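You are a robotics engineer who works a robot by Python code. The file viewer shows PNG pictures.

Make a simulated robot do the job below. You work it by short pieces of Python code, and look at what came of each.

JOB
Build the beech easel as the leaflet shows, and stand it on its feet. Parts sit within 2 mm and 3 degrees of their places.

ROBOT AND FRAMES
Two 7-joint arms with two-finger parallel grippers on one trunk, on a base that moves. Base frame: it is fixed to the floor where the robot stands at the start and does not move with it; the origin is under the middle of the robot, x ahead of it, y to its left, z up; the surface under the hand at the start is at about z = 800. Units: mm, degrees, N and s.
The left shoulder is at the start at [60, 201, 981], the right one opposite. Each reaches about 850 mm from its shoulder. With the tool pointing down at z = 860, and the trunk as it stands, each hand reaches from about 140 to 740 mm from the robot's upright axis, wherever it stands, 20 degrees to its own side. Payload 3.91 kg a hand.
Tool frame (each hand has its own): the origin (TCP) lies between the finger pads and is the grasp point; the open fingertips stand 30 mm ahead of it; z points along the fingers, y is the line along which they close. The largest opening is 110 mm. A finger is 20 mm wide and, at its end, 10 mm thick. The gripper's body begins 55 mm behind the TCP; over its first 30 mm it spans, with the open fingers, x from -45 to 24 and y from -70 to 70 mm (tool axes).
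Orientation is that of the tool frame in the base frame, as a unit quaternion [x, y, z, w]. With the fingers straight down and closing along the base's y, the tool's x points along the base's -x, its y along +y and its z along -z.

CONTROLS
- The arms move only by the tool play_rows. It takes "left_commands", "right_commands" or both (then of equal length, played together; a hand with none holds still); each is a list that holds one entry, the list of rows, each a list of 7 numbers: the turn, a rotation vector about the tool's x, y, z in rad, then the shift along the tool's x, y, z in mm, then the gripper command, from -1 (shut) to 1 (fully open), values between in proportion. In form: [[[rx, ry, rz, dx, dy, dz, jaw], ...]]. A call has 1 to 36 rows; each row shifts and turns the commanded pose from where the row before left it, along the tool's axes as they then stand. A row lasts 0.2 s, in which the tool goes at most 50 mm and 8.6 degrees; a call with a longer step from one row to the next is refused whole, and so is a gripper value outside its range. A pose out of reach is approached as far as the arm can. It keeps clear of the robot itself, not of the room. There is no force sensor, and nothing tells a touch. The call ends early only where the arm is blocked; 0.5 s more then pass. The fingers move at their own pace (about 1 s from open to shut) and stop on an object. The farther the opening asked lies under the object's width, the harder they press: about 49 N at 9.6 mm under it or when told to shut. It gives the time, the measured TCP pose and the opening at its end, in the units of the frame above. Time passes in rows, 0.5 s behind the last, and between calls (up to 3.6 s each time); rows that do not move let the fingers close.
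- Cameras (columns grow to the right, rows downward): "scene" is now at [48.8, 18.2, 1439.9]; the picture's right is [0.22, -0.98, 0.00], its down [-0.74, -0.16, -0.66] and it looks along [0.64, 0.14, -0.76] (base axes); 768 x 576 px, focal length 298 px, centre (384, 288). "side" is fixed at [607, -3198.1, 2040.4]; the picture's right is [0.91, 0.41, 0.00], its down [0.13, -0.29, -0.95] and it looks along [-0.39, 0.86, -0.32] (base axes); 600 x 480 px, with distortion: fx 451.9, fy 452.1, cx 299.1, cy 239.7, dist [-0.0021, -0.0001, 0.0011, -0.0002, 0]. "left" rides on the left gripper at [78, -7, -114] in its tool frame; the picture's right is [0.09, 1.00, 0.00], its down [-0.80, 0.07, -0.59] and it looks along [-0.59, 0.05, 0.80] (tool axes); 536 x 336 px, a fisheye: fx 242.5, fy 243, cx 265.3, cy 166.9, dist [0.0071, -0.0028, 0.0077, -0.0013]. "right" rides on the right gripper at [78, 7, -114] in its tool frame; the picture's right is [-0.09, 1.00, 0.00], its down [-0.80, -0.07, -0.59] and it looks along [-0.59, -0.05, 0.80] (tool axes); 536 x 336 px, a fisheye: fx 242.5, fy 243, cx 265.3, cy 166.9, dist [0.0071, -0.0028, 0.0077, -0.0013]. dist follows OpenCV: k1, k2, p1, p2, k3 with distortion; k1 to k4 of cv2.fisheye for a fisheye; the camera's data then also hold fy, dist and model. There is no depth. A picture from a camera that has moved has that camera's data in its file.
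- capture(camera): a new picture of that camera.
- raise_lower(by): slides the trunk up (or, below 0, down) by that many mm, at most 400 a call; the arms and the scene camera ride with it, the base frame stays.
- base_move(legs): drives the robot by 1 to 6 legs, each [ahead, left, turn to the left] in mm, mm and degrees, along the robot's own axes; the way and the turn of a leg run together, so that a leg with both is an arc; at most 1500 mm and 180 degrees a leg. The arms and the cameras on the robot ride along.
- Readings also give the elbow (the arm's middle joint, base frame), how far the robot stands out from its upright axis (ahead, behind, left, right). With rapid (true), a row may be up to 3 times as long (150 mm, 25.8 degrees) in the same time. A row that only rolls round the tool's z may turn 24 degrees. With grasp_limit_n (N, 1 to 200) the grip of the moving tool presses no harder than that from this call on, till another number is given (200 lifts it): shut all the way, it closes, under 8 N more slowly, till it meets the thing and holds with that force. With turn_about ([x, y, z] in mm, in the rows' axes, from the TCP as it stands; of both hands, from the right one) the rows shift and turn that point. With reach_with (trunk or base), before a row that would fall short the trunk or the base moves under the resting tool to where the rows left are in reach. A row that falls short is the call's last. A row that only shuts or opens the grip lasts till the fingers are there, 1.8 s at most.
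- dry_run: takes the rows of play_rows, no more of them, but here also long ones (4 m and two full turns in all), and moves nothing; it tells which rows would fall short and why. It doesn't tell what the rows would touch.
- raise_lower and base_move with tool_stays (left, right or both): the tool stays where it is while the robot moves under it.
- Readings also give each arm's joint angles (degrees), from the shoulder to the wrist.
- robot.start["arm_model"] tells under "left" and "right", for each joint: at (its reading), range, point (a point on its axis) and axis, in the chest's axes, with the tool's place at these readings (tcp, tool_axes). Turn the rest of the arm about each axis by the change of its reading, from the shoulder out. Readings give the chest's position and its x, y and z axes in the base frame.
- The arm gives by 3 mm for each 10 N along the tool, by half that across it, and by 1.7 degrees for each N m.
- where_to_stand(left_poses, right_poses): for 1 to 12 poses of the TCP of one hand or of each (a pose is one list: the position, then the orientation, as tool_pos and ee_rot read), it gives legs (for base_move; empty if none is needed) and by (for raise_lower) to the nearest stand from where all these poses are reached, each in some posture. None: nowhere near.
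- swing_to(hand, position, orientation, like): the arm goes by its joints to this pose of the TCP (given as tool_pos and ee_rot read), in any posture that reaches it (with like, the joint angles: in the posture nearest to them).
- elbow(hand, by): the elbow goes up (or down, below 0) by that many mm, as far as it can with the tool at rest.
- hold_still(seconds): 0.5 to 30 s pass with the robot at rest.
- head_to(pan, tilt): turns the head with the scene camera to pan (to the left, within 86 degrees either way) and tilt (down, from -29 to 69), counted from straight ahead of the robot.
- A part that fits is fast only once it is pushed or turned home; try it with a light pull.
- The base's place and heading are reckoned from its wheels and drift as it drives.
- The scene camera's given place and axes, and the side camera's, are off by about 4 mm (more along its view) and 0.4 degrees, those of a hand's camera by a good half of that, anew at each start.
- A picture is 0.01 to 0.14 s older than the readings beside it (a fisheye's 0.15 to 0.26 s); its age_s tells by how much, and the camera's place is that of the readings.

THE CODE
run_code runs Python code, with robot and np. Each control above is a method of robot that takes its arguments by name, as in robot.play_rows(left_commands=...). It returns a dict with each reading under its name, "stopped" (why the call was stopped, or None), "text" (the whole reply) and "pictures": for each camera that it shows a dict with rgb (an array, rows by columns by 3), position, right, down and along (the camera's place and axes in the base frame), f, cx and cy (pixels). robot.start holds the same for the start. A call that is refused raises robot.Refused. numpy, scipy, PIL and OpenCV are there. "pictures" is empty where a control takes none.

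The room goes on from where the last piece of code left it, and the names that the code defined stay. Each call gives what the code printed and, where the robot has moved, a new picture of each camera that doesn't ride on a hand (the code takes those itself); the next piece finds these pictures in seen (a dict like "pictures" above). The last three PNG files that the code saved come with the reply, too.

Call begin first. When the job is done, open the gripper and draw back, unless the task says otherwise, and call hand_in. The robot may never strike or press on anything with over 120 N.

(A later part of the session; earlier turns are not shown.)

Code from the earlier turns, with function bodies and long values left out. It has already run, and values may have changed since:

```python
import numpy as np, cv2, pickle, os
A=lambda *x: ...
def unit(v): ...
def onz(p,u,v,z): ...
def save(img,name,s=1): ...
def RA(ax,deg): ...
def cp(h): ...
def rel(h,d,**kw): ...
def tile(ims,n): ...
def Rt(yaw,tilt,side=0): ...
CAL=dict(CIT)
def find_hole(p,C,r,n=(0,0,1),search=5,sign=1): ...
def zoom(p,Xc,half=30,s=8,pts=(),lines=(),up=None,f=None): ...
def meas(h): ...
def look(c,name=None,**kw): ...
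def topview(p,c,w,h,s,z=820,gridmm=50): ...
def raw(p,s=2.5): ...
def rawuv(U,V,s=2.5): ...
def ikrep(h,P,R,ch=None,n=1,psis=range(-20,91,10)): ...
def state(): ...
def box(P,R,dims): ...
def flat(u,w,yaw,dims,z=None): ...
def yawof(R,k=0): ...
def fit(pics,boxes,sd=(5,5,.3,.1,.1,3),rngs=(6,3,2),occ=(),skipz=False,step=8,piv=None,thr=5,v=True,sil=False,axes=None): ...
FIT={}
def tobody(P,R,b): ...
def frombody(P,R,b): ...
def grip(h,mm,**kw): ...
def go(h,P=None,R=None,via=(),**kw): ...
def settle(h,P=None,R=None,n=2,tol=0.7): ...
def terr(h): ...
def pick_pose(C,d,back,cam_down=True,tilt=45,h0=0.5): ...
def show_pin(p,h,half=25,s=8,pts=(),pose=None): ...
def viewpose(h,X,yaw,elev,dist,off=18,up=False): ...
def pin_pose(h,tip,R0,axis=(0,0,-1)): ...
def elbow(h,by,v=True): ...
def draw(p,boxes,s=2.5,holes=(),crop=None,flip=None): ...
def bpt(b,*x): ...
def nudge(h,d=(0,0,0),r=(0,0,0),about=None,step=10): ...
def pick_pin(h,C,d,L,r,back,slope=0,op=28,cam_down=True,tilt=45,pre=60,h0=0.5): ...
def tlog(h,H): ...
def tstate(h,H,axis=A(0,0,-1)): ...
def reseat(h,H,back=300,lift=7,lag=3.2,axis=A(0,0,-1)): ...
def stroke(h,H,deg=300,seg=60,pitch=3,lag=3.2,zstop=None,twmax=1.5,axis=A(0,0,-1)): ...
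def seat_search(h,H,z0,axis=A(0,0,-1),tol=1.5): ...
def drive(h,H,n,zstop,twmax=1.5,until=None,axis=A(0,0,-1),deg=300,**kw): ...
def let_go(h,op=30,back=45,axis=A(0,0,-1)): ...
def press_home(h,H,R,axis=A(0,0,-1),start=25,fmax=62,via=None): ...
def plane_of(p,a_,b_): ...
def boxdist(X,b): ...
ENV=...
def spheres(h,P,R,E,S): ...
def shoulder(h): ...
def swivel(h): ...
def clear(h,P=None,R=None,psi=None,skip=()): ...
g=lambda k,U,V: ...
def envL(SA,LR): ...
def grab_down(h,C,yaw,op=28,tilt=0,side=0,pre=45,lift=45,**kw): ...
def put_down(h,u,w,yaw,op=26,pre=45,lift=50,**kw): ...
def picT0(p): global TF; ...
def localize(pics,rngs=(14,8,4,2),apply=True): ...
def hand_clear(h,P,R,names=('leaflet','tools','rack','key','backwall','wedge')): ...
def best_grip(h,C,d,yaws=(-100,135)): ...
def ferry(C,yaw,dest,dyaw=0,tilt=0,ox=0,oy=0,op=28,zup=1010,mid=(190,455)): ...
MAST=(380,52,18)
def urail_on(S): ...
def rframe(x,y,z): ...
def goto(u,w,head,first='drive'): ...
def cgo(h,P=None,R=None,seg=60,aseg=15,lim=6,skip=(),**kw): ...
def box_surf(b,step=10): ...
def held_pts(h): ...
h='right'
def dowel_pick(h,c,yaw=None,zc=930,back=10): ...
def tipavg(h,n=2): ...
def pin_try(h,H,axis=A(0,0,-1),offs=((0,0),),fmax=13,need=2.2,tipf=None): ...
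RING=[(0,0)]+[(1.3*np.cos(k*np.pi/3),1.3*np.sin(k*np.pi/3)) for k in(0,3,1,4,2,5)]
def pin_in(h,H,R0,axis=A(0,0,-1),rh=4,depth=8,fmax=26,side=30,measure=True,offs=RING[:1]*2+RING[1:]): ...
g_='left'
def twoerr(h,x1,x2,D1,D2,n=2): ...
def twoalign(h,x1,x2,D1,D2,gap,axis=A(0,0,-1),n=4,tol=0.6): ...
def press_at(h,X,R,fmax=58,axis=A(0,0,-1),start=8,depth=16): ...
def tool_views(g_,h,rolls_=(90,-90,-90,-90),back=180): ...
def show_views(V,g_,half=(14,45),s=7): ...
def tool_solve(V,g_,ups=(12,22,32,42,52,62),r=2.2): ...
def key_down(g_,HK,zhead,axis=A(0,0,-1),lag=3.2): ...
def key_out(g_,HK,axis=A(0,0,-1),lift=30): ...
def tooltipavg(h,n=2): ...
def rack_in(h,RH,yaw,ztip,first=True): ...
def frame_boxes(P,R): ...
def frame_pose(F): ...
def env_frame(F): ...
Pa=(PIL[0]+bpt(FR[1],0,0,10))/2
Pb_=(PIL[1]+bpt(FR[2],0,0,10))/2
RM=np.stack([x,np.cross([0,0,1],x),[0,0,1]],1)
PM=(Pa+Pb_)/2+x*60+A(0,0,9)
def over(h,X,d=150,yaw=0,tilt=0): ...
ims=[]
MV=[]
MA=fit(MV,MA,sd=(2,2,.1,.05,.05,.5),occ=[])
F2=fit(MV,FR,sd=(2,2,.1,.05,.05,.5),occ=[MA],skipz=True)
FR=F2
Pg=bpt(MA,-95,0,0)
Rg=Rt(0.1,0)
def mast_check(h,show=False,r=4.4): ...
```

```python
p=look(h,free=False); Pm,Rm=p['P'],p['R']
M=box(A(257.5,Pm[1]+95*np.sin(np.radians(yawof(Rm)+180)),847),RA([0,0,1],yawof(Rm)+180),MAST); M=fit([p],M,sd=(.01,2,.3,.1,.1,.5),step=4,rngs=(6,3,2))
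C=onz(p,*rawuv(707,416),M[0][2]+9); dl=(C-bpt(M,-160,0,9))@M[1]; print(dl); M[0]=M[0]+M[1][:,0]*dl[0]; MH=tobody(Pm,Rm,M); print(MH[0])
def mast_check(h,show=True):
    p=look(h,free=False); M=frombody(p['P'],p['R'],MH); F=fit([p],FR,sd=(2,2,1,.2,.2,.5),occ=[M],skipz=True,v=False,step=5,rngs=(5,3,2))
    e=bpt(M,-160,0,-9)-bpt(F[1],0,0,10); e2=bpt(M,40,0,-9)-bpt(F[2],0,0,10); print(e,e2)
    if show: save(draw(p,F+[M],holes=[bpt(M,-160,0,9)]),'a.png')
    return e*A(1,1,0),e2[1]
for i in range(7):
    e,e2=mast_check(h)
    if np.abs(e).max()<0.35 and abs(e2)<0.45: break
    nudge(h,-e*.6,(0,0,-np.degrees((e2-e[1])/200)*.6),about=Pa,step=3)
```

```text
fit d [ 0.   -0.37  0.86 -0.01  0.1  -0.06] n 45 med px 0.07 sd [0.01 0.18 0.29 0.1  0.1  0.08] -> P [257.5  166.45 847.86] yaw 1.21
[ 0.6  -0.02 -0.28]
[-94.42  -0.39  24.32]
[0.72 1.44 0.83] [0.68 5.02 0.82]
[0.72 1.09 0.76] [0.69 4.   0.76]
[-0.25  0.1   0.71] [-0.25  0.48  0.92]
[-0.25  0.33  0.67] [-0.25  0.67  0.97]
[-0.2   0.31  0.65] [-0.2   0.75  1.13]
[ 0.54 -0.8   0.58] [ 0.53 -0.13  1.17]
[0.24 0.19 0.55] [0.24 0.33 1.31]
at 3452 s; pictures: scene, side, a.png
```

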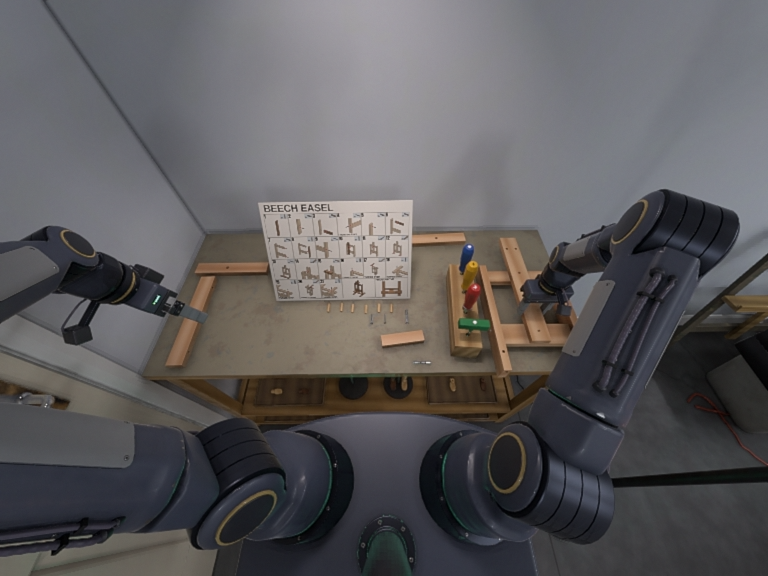

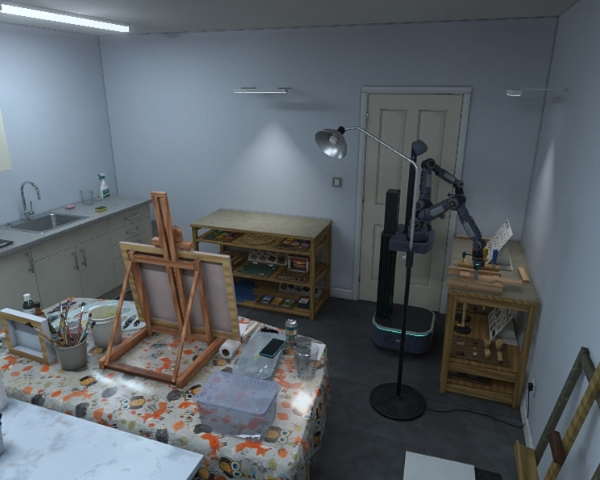

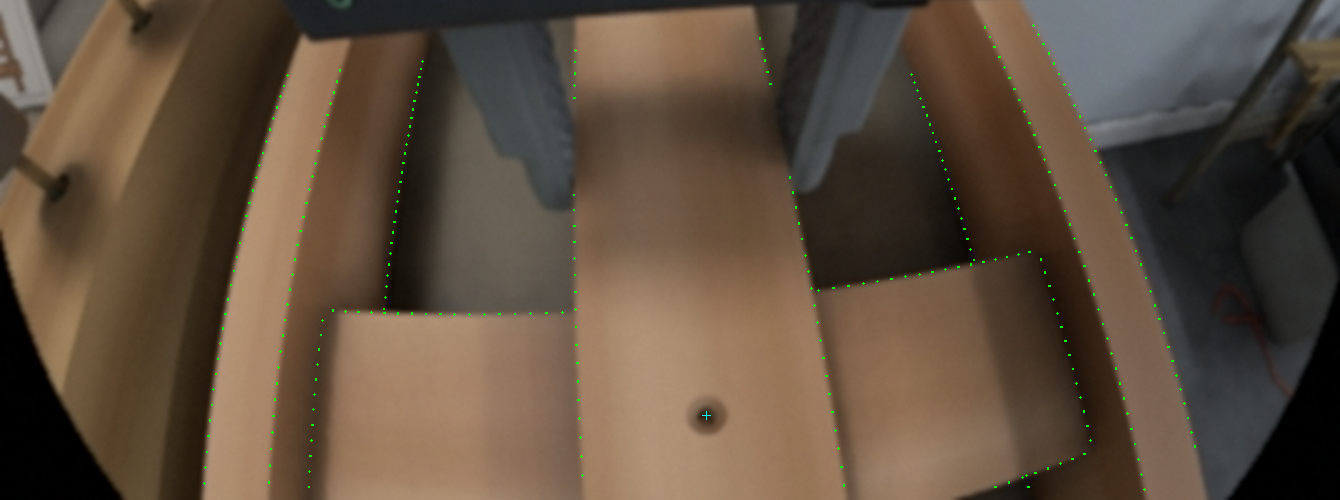

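```python
grip(h,56); grip(h,76,grasp_limit_n=200); rel(h,(0,0,45),free=False); grip(h,105)
MA=box(PM,RM,MAST); ims=[];MV=[]
for X,yaw in((Pa,0),(Pb_,90)):
    P,R=over(h,X+A(0,0,18),190,yaw,-6); cgo(h,P,R); settle(h,n=1); p=look(h); MV.append(p); ims.append(zoom(p,X+A(0,0,9),10,22,pts=[X]))
save(tile(ims,2),'a.png'); MA=fit(MV,MA,sd=(2,2,.1,.05,.05,.5),occ=[]); F2=fit(MV,FR,sd=(2,2,.1,.05,.05,.5),occ=[MA],skipz=True)
print(bpt(MA,-160,0,-9)-bpt(F2[1],0,0,10),bpt(MA,40,0,-9)-bpt(F2[2],0,0,10))
FR=F2; env_frame(FR+[MA])
cgo(h,A(120,200,1080),Rt(20,10),seg=90)
cgo(g_,A(100,700,1000),Rt(0,10),seg=90); cgo(g_,A(175,610,880),Rt(0,0),seg=90); settle(g_,n=1); s1=look(g_)
save(topview(s1,(165,600),90,70,9,z=803,gridmm=10),'b.png')
```

```text
right opening 55.7 err [1.32 1.14 1.6 ]
right opening 75.8 err [1.19 0.85 1.6 ]
right cmd [161.64 161.23 917.  ] err [3.24 1.4  0.4 ] [0.12 0.11 0.05] open 75.8
right opening 105.0 err [ 3.84  0.05 -0.3 ]
fit d [ 0.78  1.41  0.02 -0.    0.    0.38] n 141 med px 0.13 sd [0.23 0.04 0.09 0.05 0.05 0.02] -> P [257.57 162.31 847.02] yaw 0.44
fit d [ 0.17 -0.08 -0.04 -0.01 -0.05 -0.03] n 219 med px 0.34 sd [0.08 0.06 0.08 0.04 0.05 0.03] -> P [157.38 270.89 827.71] yaw 0.05
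[0.11 0.25 0.54] [0.11 1.62 0.37]
left cmd [  65.25  850.17 1049.34] err [-0.64 -3.95  0.86] [0.14 0.02 0.04] open 105.5
at 3481 s; pictures: scene, side, a.png, b.png
```

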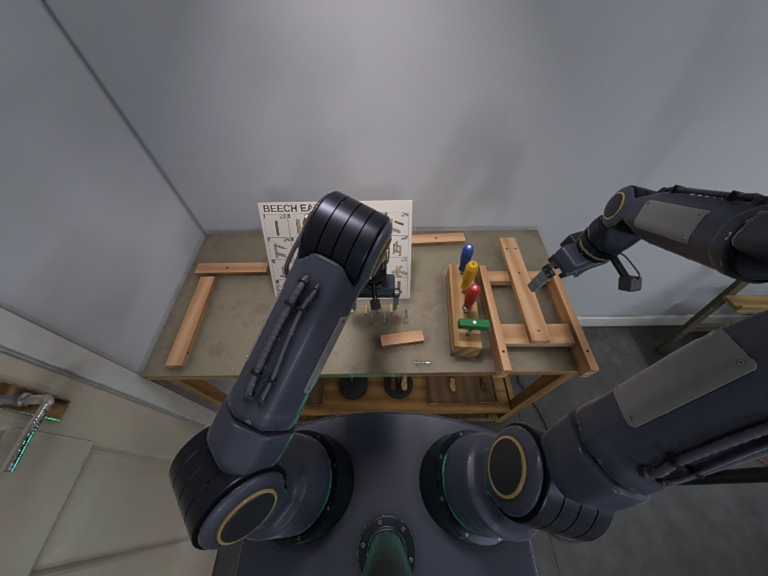

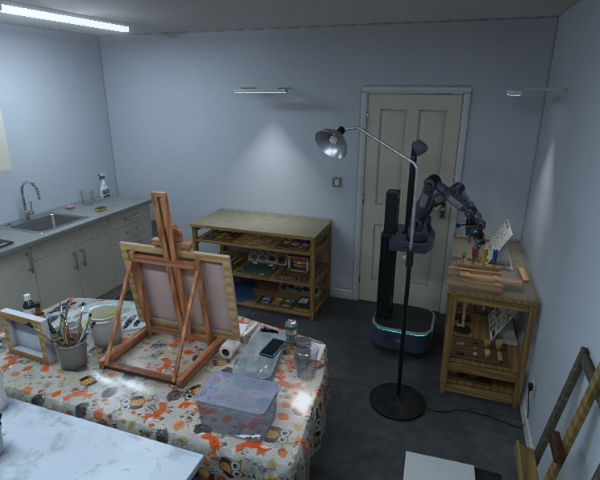

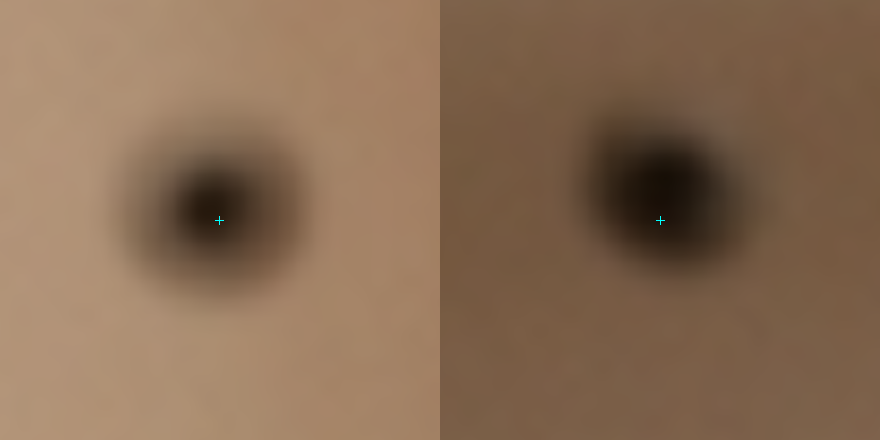

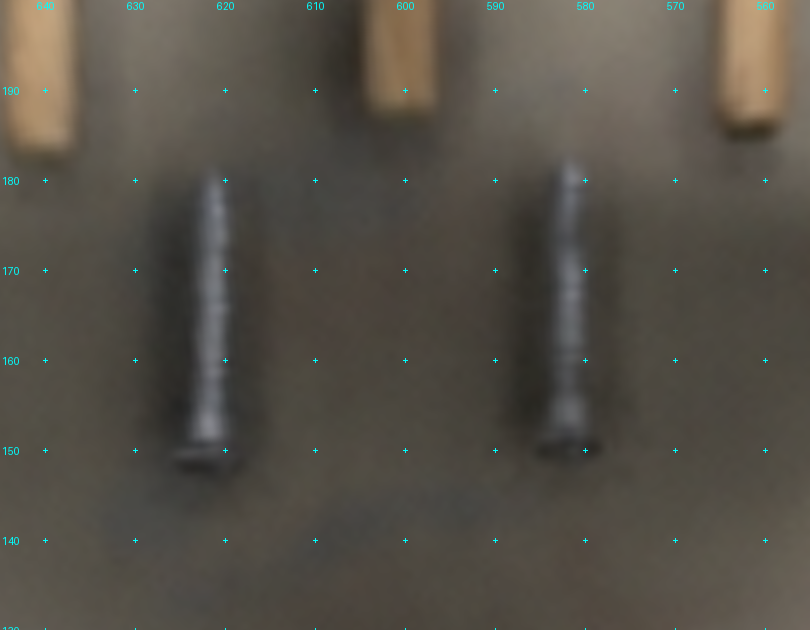

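```python
cgo(g_,A(60,760,1060),Rt(-10,15),seg=90); cgo(g_,A(30,950,1100),Rt(-20,15),seg=90); elbow(g_,80)
SS=[(A(166.2,581.7,803),A(1,0,0)),(A(165,621.6,803),unit([1,-.015,0]))]
C,d=SS[0]; P,R=pick_pose(C,d,9); grip(h,22)
cgo(h,A(100,500,1080),Rt(0,25),seg=90); cgo(h,P+A(0,0,50),R,seg=90); elbow(h,60)
a2=pick_pin(h,C,d,34,2,9,slope=3.8,op=22,pre=30,h0=0.3); save(show_pin(a2,h,16,20),'a.png'); state()
for X in(Pa,Pb_):
    for yaw in(-135,-150,180):
        P,R=pin_pose(h,X+A(0,0,18),Rt(yaw,-45)); print(yaw,ikrep(h,P,R,psis=[0,20]))
```

```text
left elbow [-281.62  899.   1457.1 ]
right opening 22.3 err [-0.57  1.13 -0.6 ]
right elbow [ -14.24  521.5  1329.4 ]
right opening 22.3 err [ 0.66 -0.38 -0.46]
down [-0.15  1.97  0.6 ]
right opening 9.4 err [-0.22  2.05  2.02]
right opening 2.7 err [0.85 0.17 2.22]
[array([ 2.33,  0.  , 34.94]), array([-0.66,  0.  ,  0.76]), 34, 2]
opening 2.4
left [  31.86  952.66 1098.2 ] z [ 0.24 -0.09 -0.97] x [-0.91  0.33 -0.26] op 105.5 q [-11.   -4.2 -37.  117.2 -12.2  47.5 -42. ] el [-277.8   897.71 1459.3 ]
right [143.89 583.07 854.9 ] z [ 0.71  0.   -0.7 ] x [-0.7   0.   -0.71] op 2.4 q [ -26.5   71.5    3.   114.1 -135.5   54.6  155.5] el [  31.68  477.15 1291.8 ]
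robot [-315.2   582.93   -0.08] chest z 1142.9999999999998 t 3512.2
-135 r m52 psi0 [ 41  40 -18 100  58  50  32] el[ -92  153 1336]
-150 r m43 psi0 [ 40  38 -19 109  75  42  27] el[ -98  161 1349]
180 r m28 psi0 [ 31  36 -23 124 126  37   8] el[ -84  186 1363]
-135 r m60 psi20 [40 58  5 62 29 48 75] el[ -37  143 1251]
-150 r m65 psi20 [39 53  5 74 38 32 77] el[ -48  147 1277]
180 r m56 psi0 [ 15  51 -23  90 108  19  49] el[  -3  239 1320]
at 3512 s; pictures: scene, side, a.png
```

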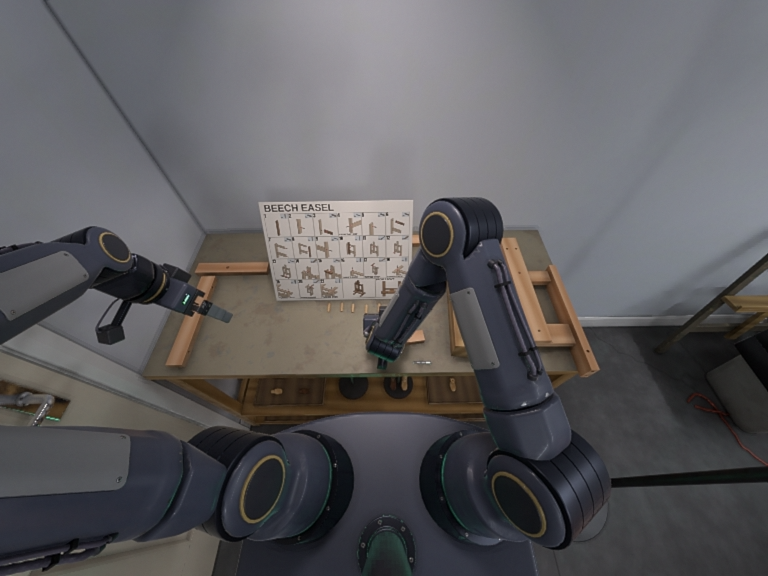

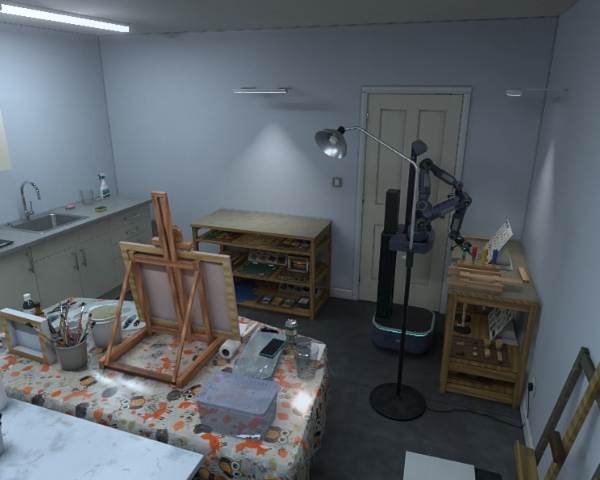

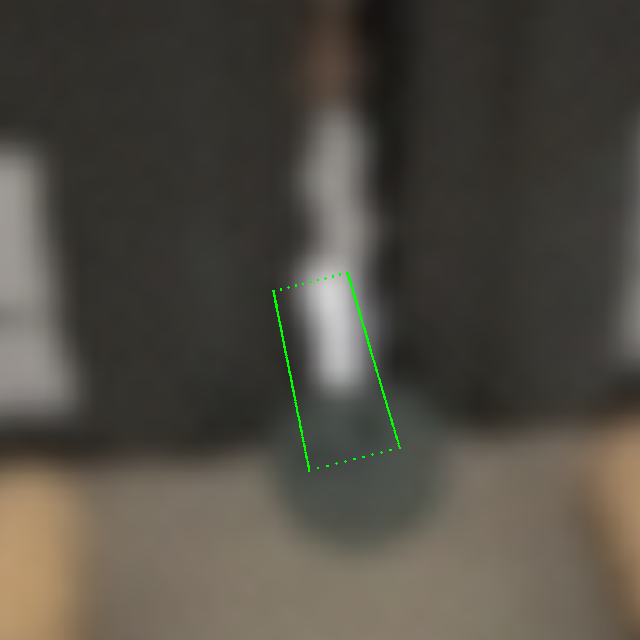

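```python
cgo(h,cp(h)+A(0,0,130)); cgo(h,A(130,480,1080),Rt(0,15),seg=80); elbow(h,80); cgo(h,A(110,160,1060),Rt(-20,0),seg=80); state()
ENV['clampP']=flat(97,530,102,(124,36,20))
Xh=A(148.3,623,804); R=Rt(-15,66); Cc=Xh-RA([0,0,1],-15)@A(88,0,0)+A(0,0,33); P=Cc-R@CAL[g_][0]; print(P,hand_clear(g_,P,R,names=('leaflet','clampP')),ikrep(g_,P,R))
```

```text
right elbow [-152.93  375.34 1466.1 ]
left [  30.67  950.24 1099.  ] z [ 0.24 -0.09 -0.97] x [-0.91  0.33 -0.26] op 105.5 q [-11.   -4.  -37.1 117.3 -12.   47.2 -42.2] el [-280.37  899.61 1459.7 ]
right [ 109.46  157.75 1059.7 ] z [ 0.  0. -1.] x [-0.94  0.34 -0.  ] op 2.4 q [ -2.   23.1 -34.3  94.3  -5.5  56.5  -6.6] el [-123.29  275.65 1437.3 ]
robot [-315.2   582.93   -0.08] chest z 1142.9999999999998 t 3524.2
[195.56 619.6  859.55] 11.013580014914645 l m38 psi0 [-27  79 -19 114   7 -71   1] el[  40  658 1254]
at 3524 s; pictures: scene, side
```

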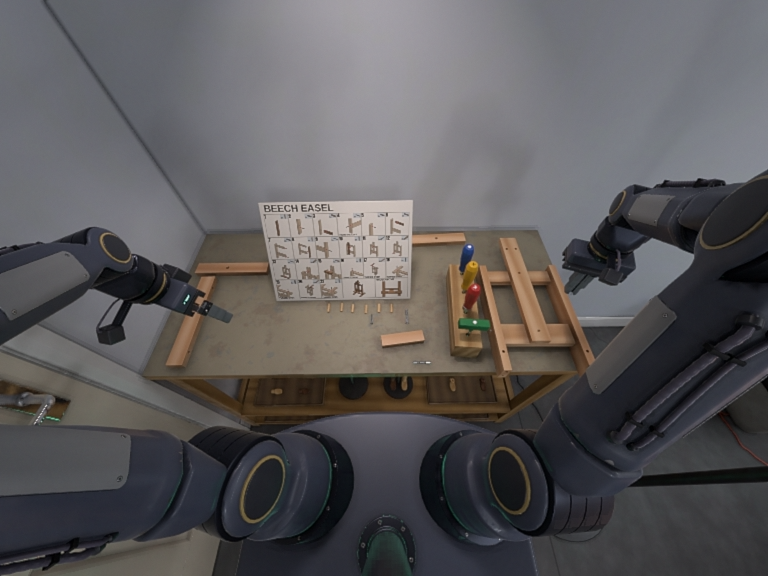

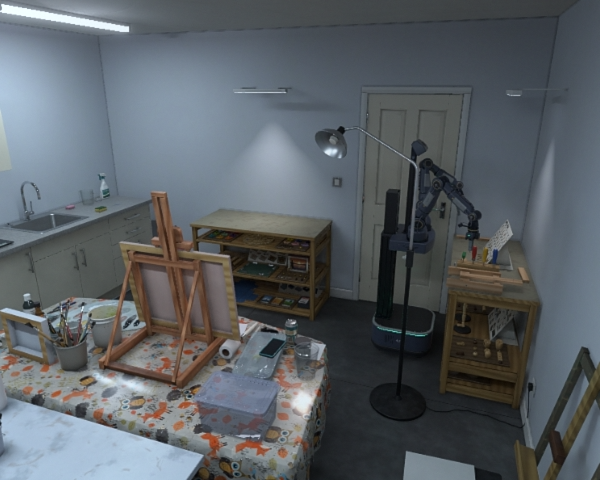

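```python
grip(g_,30); R=Rt(-12,63); Cc=Xh-RA([0,0,1],-12)@A(88,0,0)+A(0,0,41); P=Cc-R@CAL[g_][0]; print(P,hand_clear(g_,P,R,names=('leaflet','clampP')))
cgo(g_,A(130,700,1000),Rt(-12,40),seg=90); cgo(g_,P+A(-10,0,50),R); cgo(g_,P,R,step=10); settle(g_,n=1)
ps=[]
for k in range(4):
    ps.append(look(g_)); nudge(g_,(0,(1.3,-2.2,1.5,0)[k],(0.7,0,-.7,0)[k]))
ims=[zoom(p,A(148.3,621.6,804),8,25,up=(0,0,1)) for p in ps]
save(np.clip((tile(ims,4).astype(float)-20)*2.2,0,255).astype(np.uint8),'a.png'); save(raw(ps[0]),'b.png')
```

```text
left opening 30.2 err [-0.07 -0.35 -0.29]
[196.65 621.87 860.48] 20.11319632288177
at 3543 s; pictures: scene, side, a.png, b.png
```

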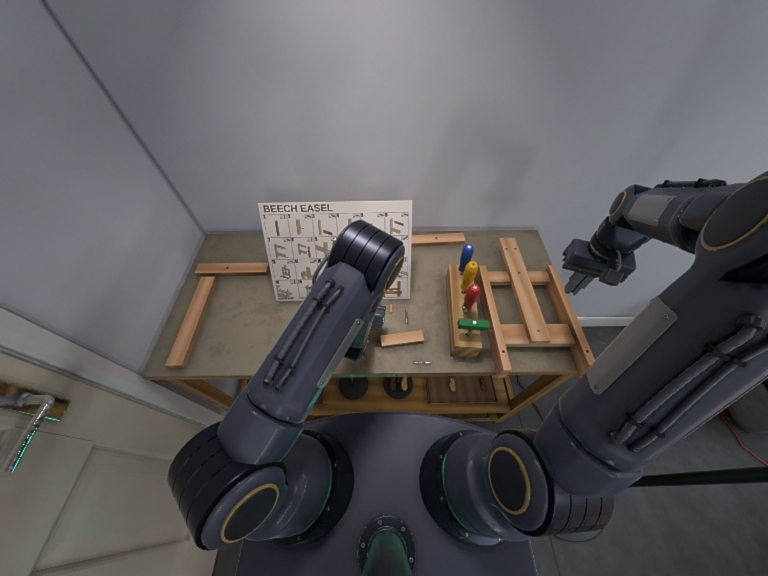

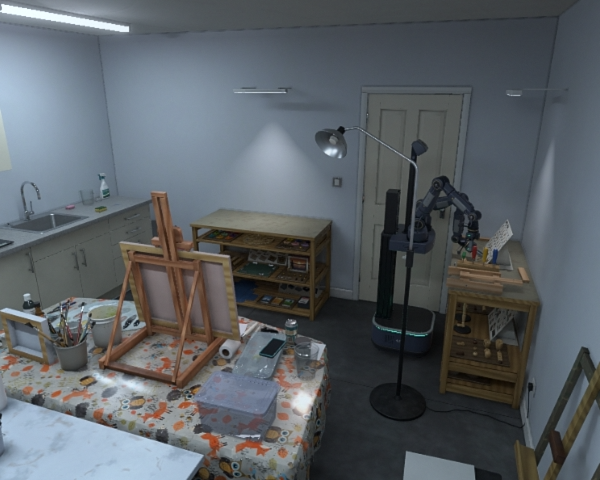

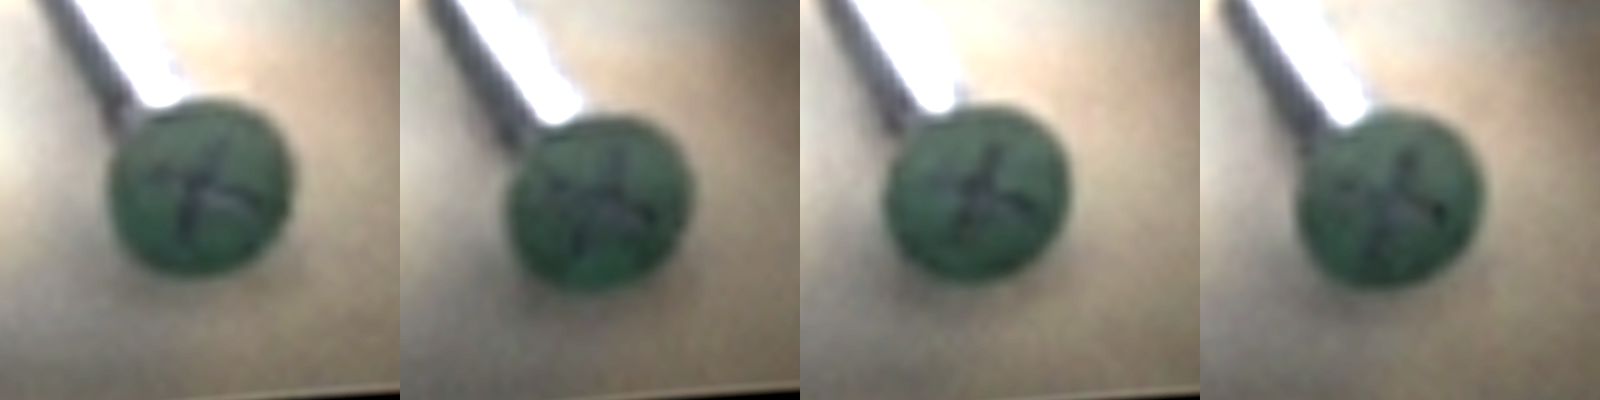

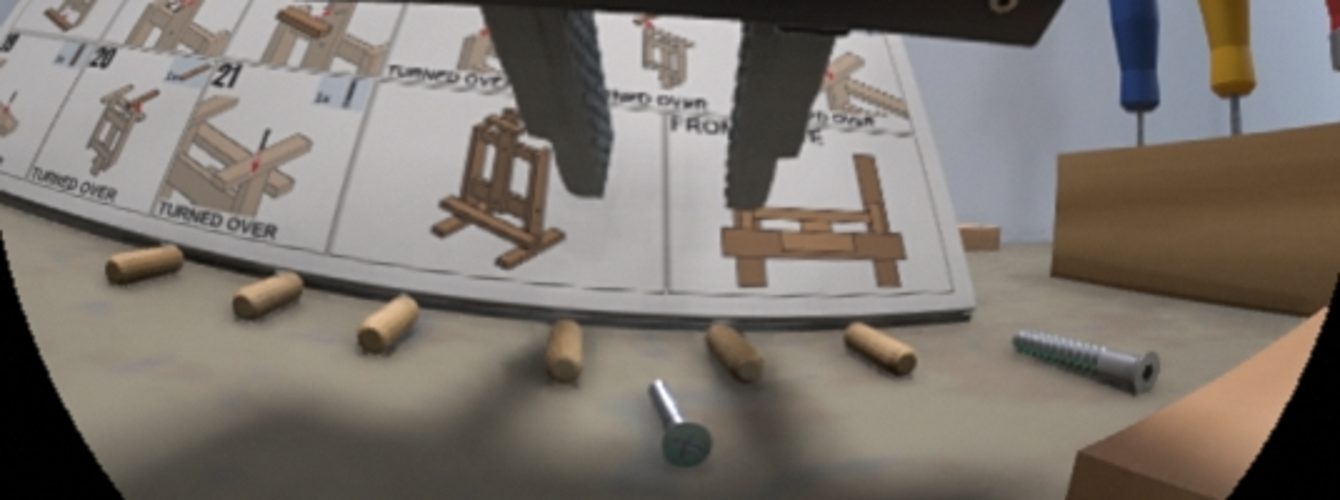

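```python
cgo(g_,P+A(-10,0,60),R); grip(g_,105); cgo(g_,A(120,560,1060),Rt(-40,35),seg=90)
Pv,Rv=viewpose(g_,A(190,358,985),-60,55,190); print(hand_clear(g_,Pv,Rv)); cgo(g_,Pv,Rv); settle(g_,n=1); d1=look(g_)
Pv,Rv=viewpose(g_,A(170,358,920),-70,15,220); print(Pv,hand_clear(g_,Pv,Rv)); cgo(g_,Pv+A(0,30,60),Rv); cgo(g_,Pv,Rv); settle(g_,n=1); d2=look(g_)
save(tile([zoom(d1,A(147,360,990),22,12),zoom(d1,A(215,354,990),22,12),zoom(d1,A(281,349,990),22,12)],3),'a.png')
save(zoom(d2,A(210,355,930),(110,80),5,up=(0,0,1)),'b.png')
```

```text
left opening 105.6 err [ 1.    0.54 -1.88]
34.61014923978606
[152.38 432.57 978.17] 23.504244595658758
at 3560 s; pictures: scene, side, a.png, b.png
```

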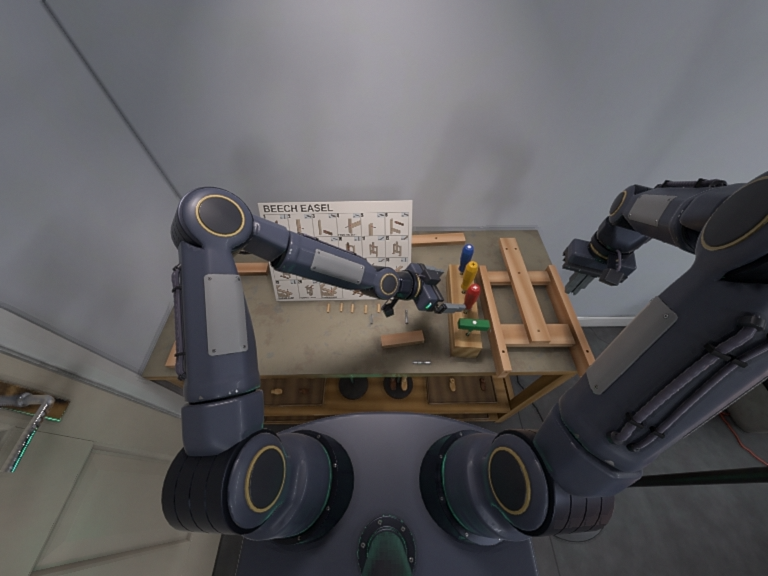

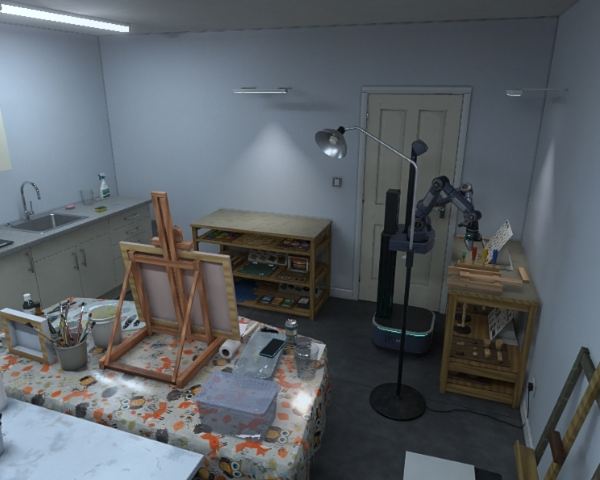

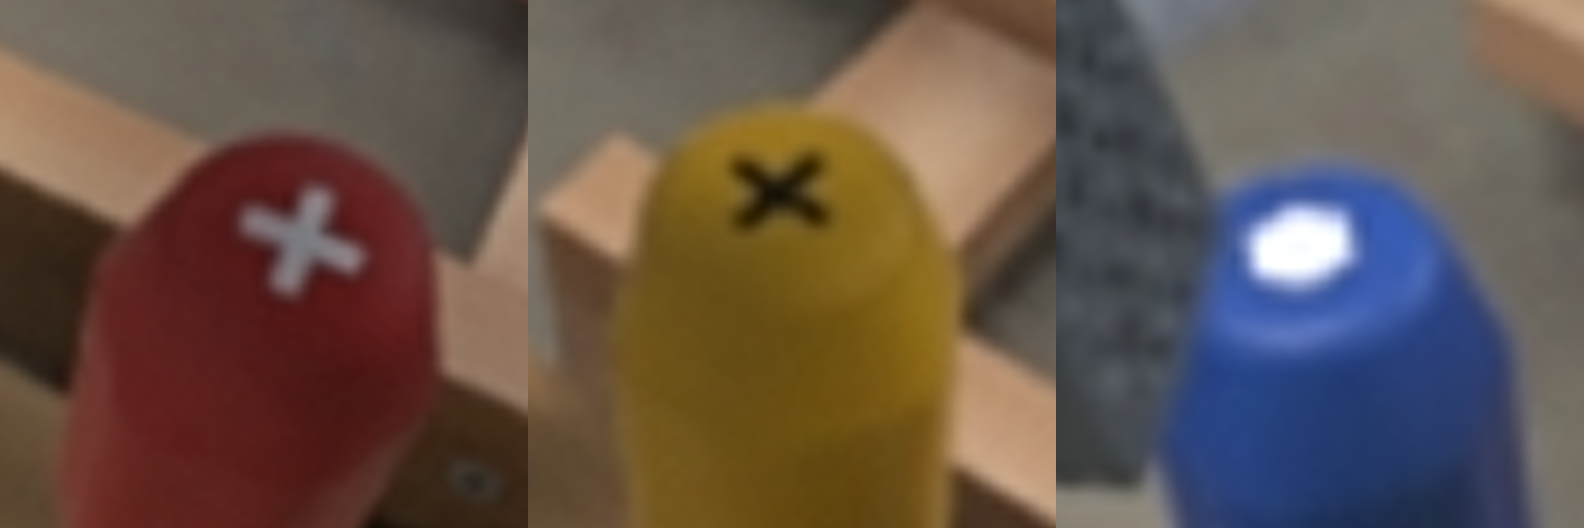

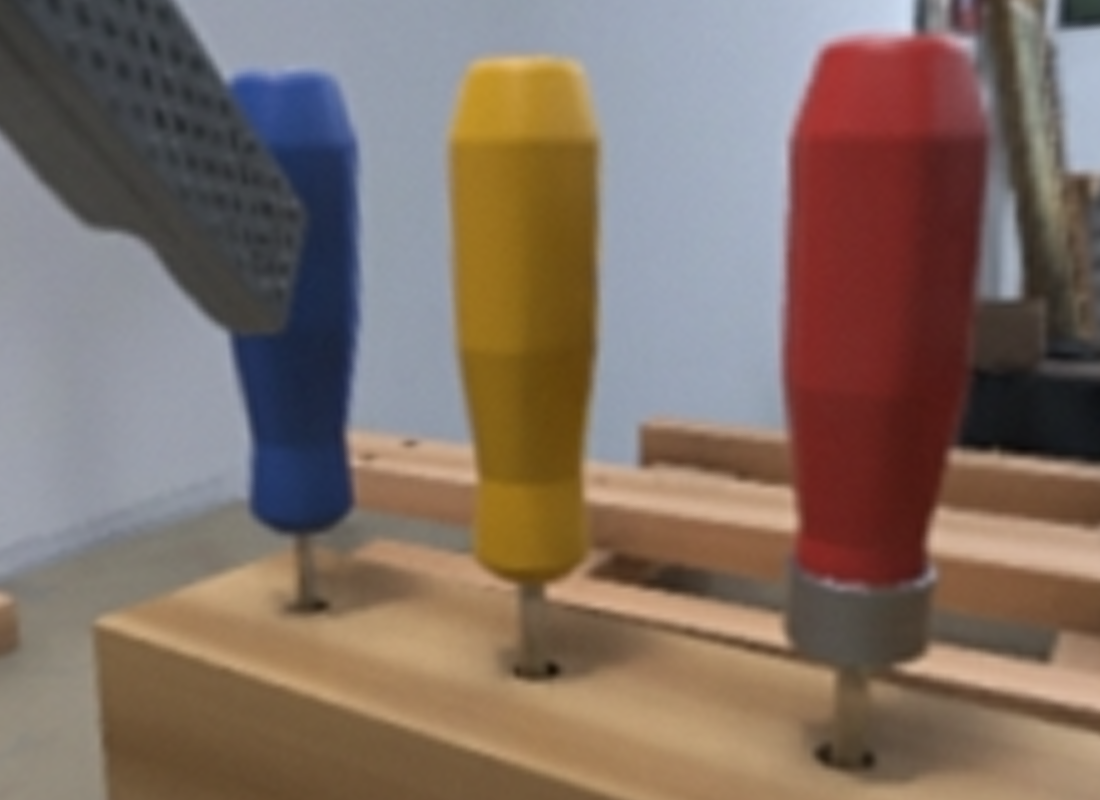

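```python
cgo(g_,cp(g_)+A(-20,60,80)); cgo(g_,A(30,850,1100),Rt(-20,15),seg=90); elbow(g_,80)
HL=bpt(MA,-160,0,9); HL[2]=856
R0=Rt(-135,-45); P,R=pin_pose(h,HL+A(0,0,14),R0)
cgo(h,A(100,150,1000),Rt(-100,-10),seg=80); cgo(h,P+A(0,0,30),R,seg=80); elbow(h,40); go(h,P,R,step=12); settle(h,n=1); a=look(h)
go(h,P-A(0,0,10),R,step=4)
save(show_pin(a,h,20,14,pts=[HL]),'a.png')
ok=pin_try(h,HL,offs=RING[:1]*2,fmax=5,need=6); print(ok); a=look(h,free=False); save(show_pin(a,h,20,14,pts=[HL]),'b.png'); state()
```

```text
left elbow [-265.06  798.69 1481.5 ]
right elbow [ -88.12  190.79 1366.8 ]
push 4.1:2N 2.2:0N 0.3:0N -1.1:0N -3.3:0N -3.6:1N -5.1:1N -6.8:0N -8.2:1N | lat [0.15 0.34 0.  ] rot [-0.38  0.2   0.06]
True
left [  30.66  848.26 1098.3 ] z [ 0.25 -0.09 -0.96] x [-0.91  0.33 -0.26] op 105.6 q [ 85.7 -16.8  67.4 126.1   9.   42.5 -44.8] el [-265.06  798.69 1481.5 ]
right [ 79.54 145.15 888.9 ] z [ 0.46  0.46 -0.76] x [0.54 0.53 0.65] op 2.6 q [ 34.1  43.3 -28.5 100.3  65.3  54.5  28. ] el [ -65.89  168.97 1331.4 ]
robot [-315.2   582.93   -0.08] chest z 1141.5999999999997 t 3595.0
at 3595 s; pictures: scene, side, a.png, b.png
```

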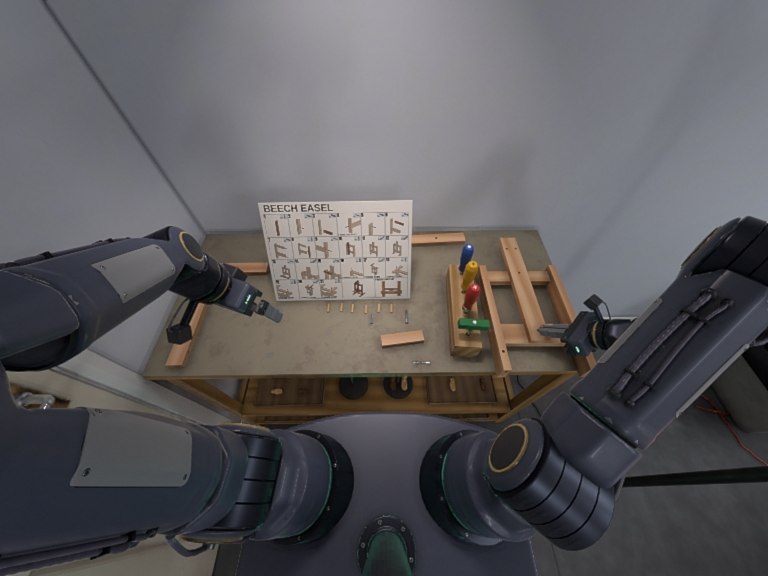

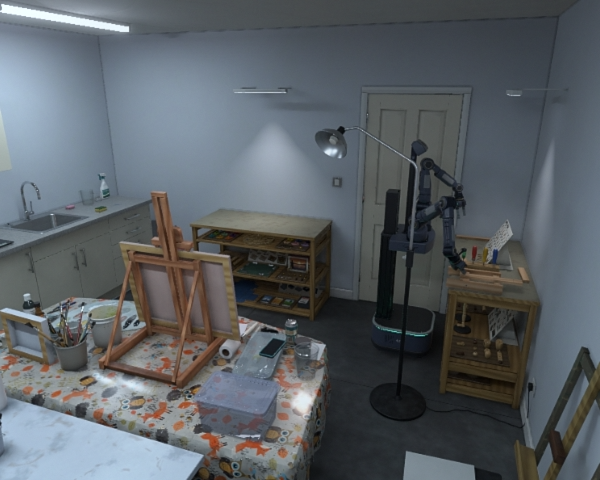

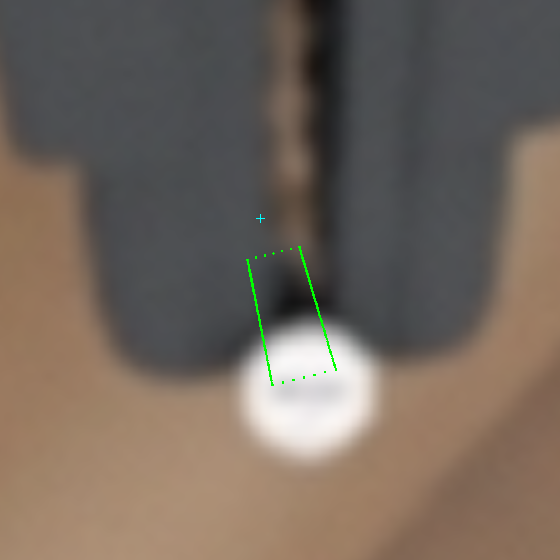

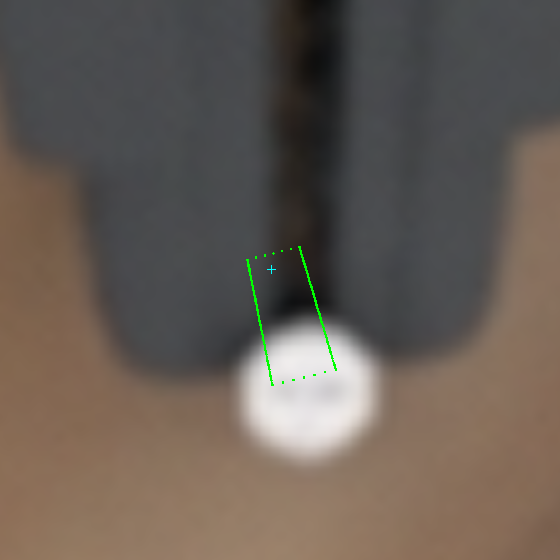

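```python
grip(h,12); let_go(h,26,50)
Pv,Rv=viewpose(h,HL+A(0,0,8),45,25,210); cgo(h,A(60,120,1000),Rt(-60,0),seg=80); cgo(h,A(60,120,1000),Rt(30,20),seg=80); cgo(h,Pv,Rv); grip(h,100); settle(h,n=1); a=look(h)
save(zoom(a,HL+A(0,0,8),(25,20),14,pts=[HL,HL+A(0,0,16)],up=(0,0,1)),'a.png'); M2=fit([a],MA,sd=(2,2,.1,.05,.05,.5),occ=[]); state()
```

```text
right opening 12.4 err [0.02 1.86 1.39]
right opening 25.4 err [-0.2   1.57  1.49]
right opening 99.5 err [-0.67  0.19 -0.22]
fit d [ 0.76 -0.59  0.02  0.01  0.01 -0.41] n 129 med px 0.12 sd [0.24 0.15 0.1  0.05 0.05 0.07] -> P [258.34 161.72 847.04] yaw 0.03
left [  30.65  848.06 1098.4 ] z [ 0.25 -0.09 -0.96] x [-0.91  0.33 -0.26] op 105.6 q [ 86.  -16.7  67.7 126.1   8.8  42.4 -44.7] el [-263.71  799.29 1481.7 ]
right [ 63.73 117.45 930.8 ] z [ 0.52  0.51 -0.68] x [-0.48 -0.48 -0.73] op 99.5 q [  65.    36.2    7.2   97.8   41.1   50.9 -138.1] el [-175.83  116.23 1341.1 ]
robot [-315.2   582.93   -0.08] chest z 1142.8999999999999 t 3615.7
at 3616 s; pictures: scene, side, a.png
```

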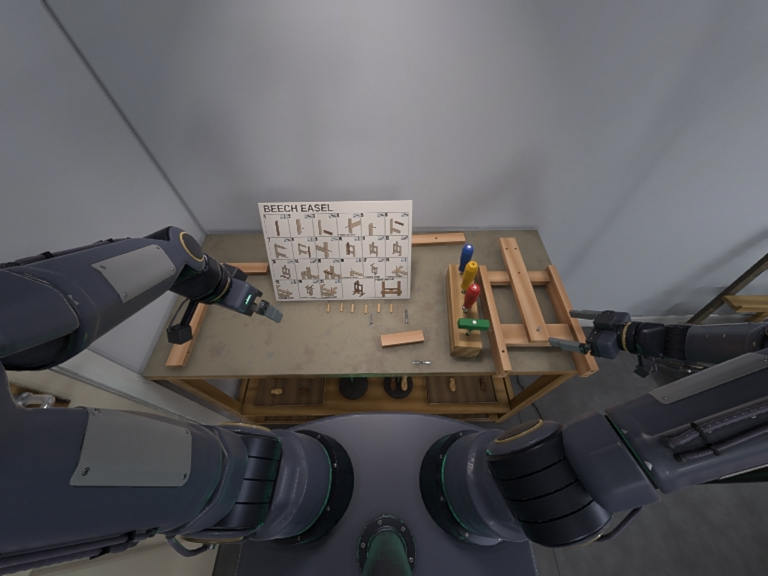

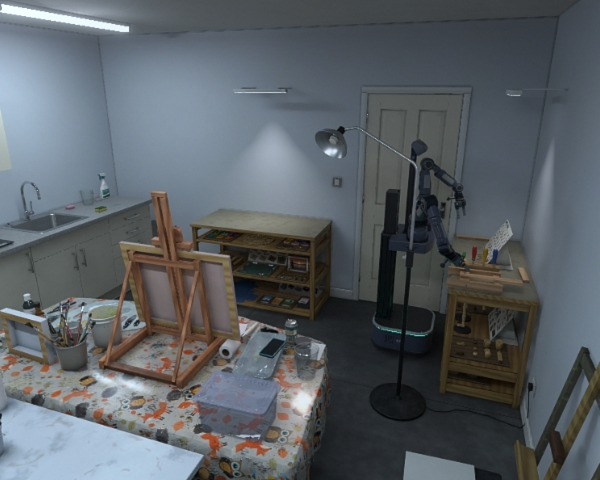

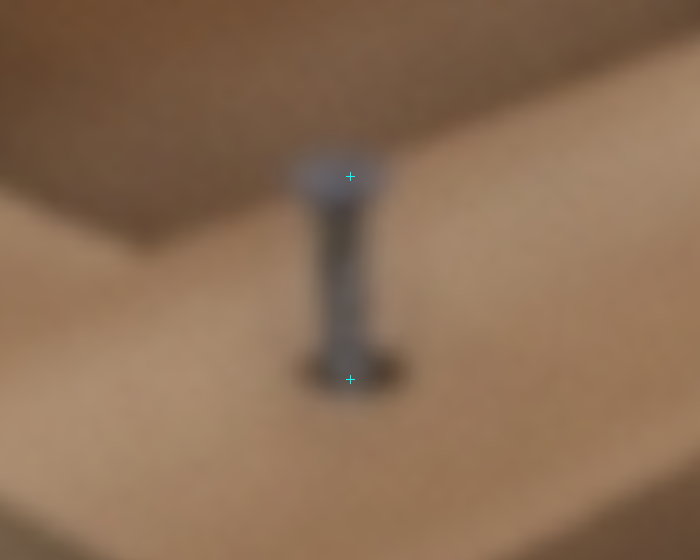

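```python
def top_check(h,show=True):
    global MA,FR
    p=look(h); F=fit([p],FR,sd=(2,2,.5,.1,.1,.5),occ=[MA],skipz=True,v=False,step=5,rngs=(5,3,2)); M=[MA[0]+A(0,0,F[1][0][2]-FR[1][0][2]),MA[1],MA[2],MA[3]]
    M=fit([p],M,sd=(2,2,.2,.05,.05,.5),v=False,step=5,rngs=(6,3,2)); e=bpt(M,-160,0,-9)-bpt(F[1],0,0,10); e2=bpt(M,40,0,-9)-bpt(F[2],0,0,10); print(e,e2)
    if show: save(draw(p,F+[M],holes=[bpt(M,40,0,9)]),'a.png')
    return e,e2
cgo(h,A(80,120,1020),Rt(20,15),seg=80); cgo(h,A(270,161,1010),Rt(0,0),seg=80); settle(h,n=1); top_check(h)
cgo(h,A(200,161,1040),Rt(0,0),seg=80); settle(h,n=1); top_check(h,False)
cgo(h,A(350,161,980),Rt(0,12),seg=80); settle(h,n=1); top_check(h,False)
```

```text
[0.23 0.97 1.29] [0.23 1.02 1.25]
[0.28 1.16 1.34] [0.28 0.77 1.39]
[-0.07  1.95  0.69] [-0.07  1.41  0.62]
at 3630 s; pictures: scene, side, a.png
```

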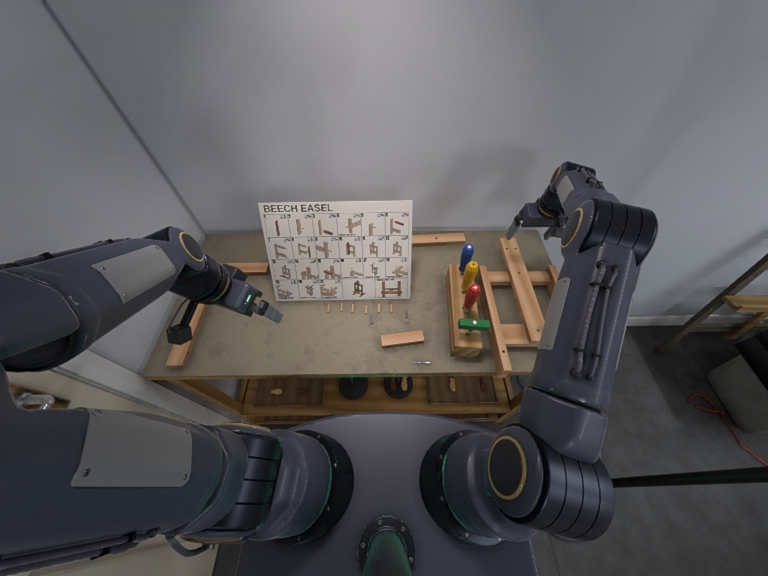

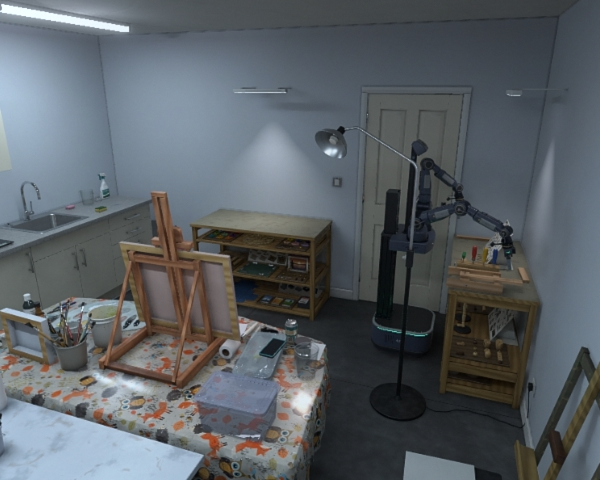

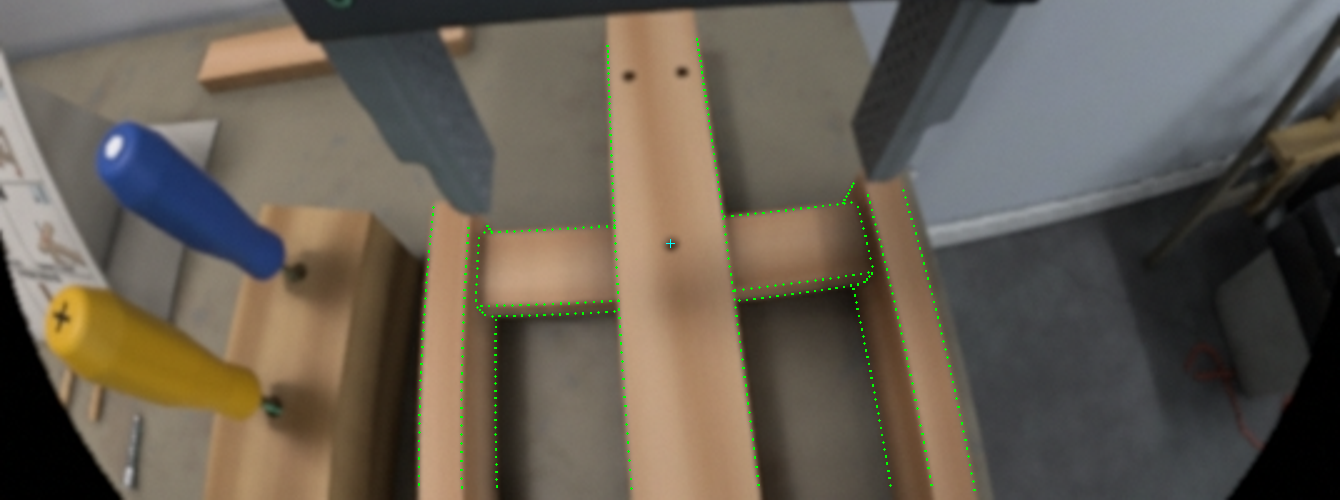

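```python
grip(h,76); go(h,A(243,156,920),Rt(0,0)); settle(h,n=1); go(h,A(243,156,873),step=10); settle(h,n=1)
e,e2=top_check(h); print(meas(h)[0])
op=2*(162.0+26-meas(h)[0][1])+1.2
for i in range(5):
    grip(h,op); e,e2=top_check(h)
    if e[1]*.3+e2[1]*.7<0.35: break
    op-=1.0
```

```text
right opening 76.2 err [-0.97 -0.51 -1.  ]
[0.43 1.23 0.93] [0.43 1.25 0.8 ]
[242.09 157.11 874.01]
right opening 62.7 err [-0.8   0.04  0.5 ]
[0.59 0.36 0.8 ] [0.59 0.5  0.96]
right opening 62.7 err [-0.8   0.04  0.5 ]
[0.59 0.35 0.79] [0.59 0.51 0.96]
right opening 60.9 err [-0.27  0.41  1.4 ]
[ 0.26 -0.59  0.85] [ 0.26 -1.04  0.97]
at 3643 s; pictures: scene, side, a.png
```

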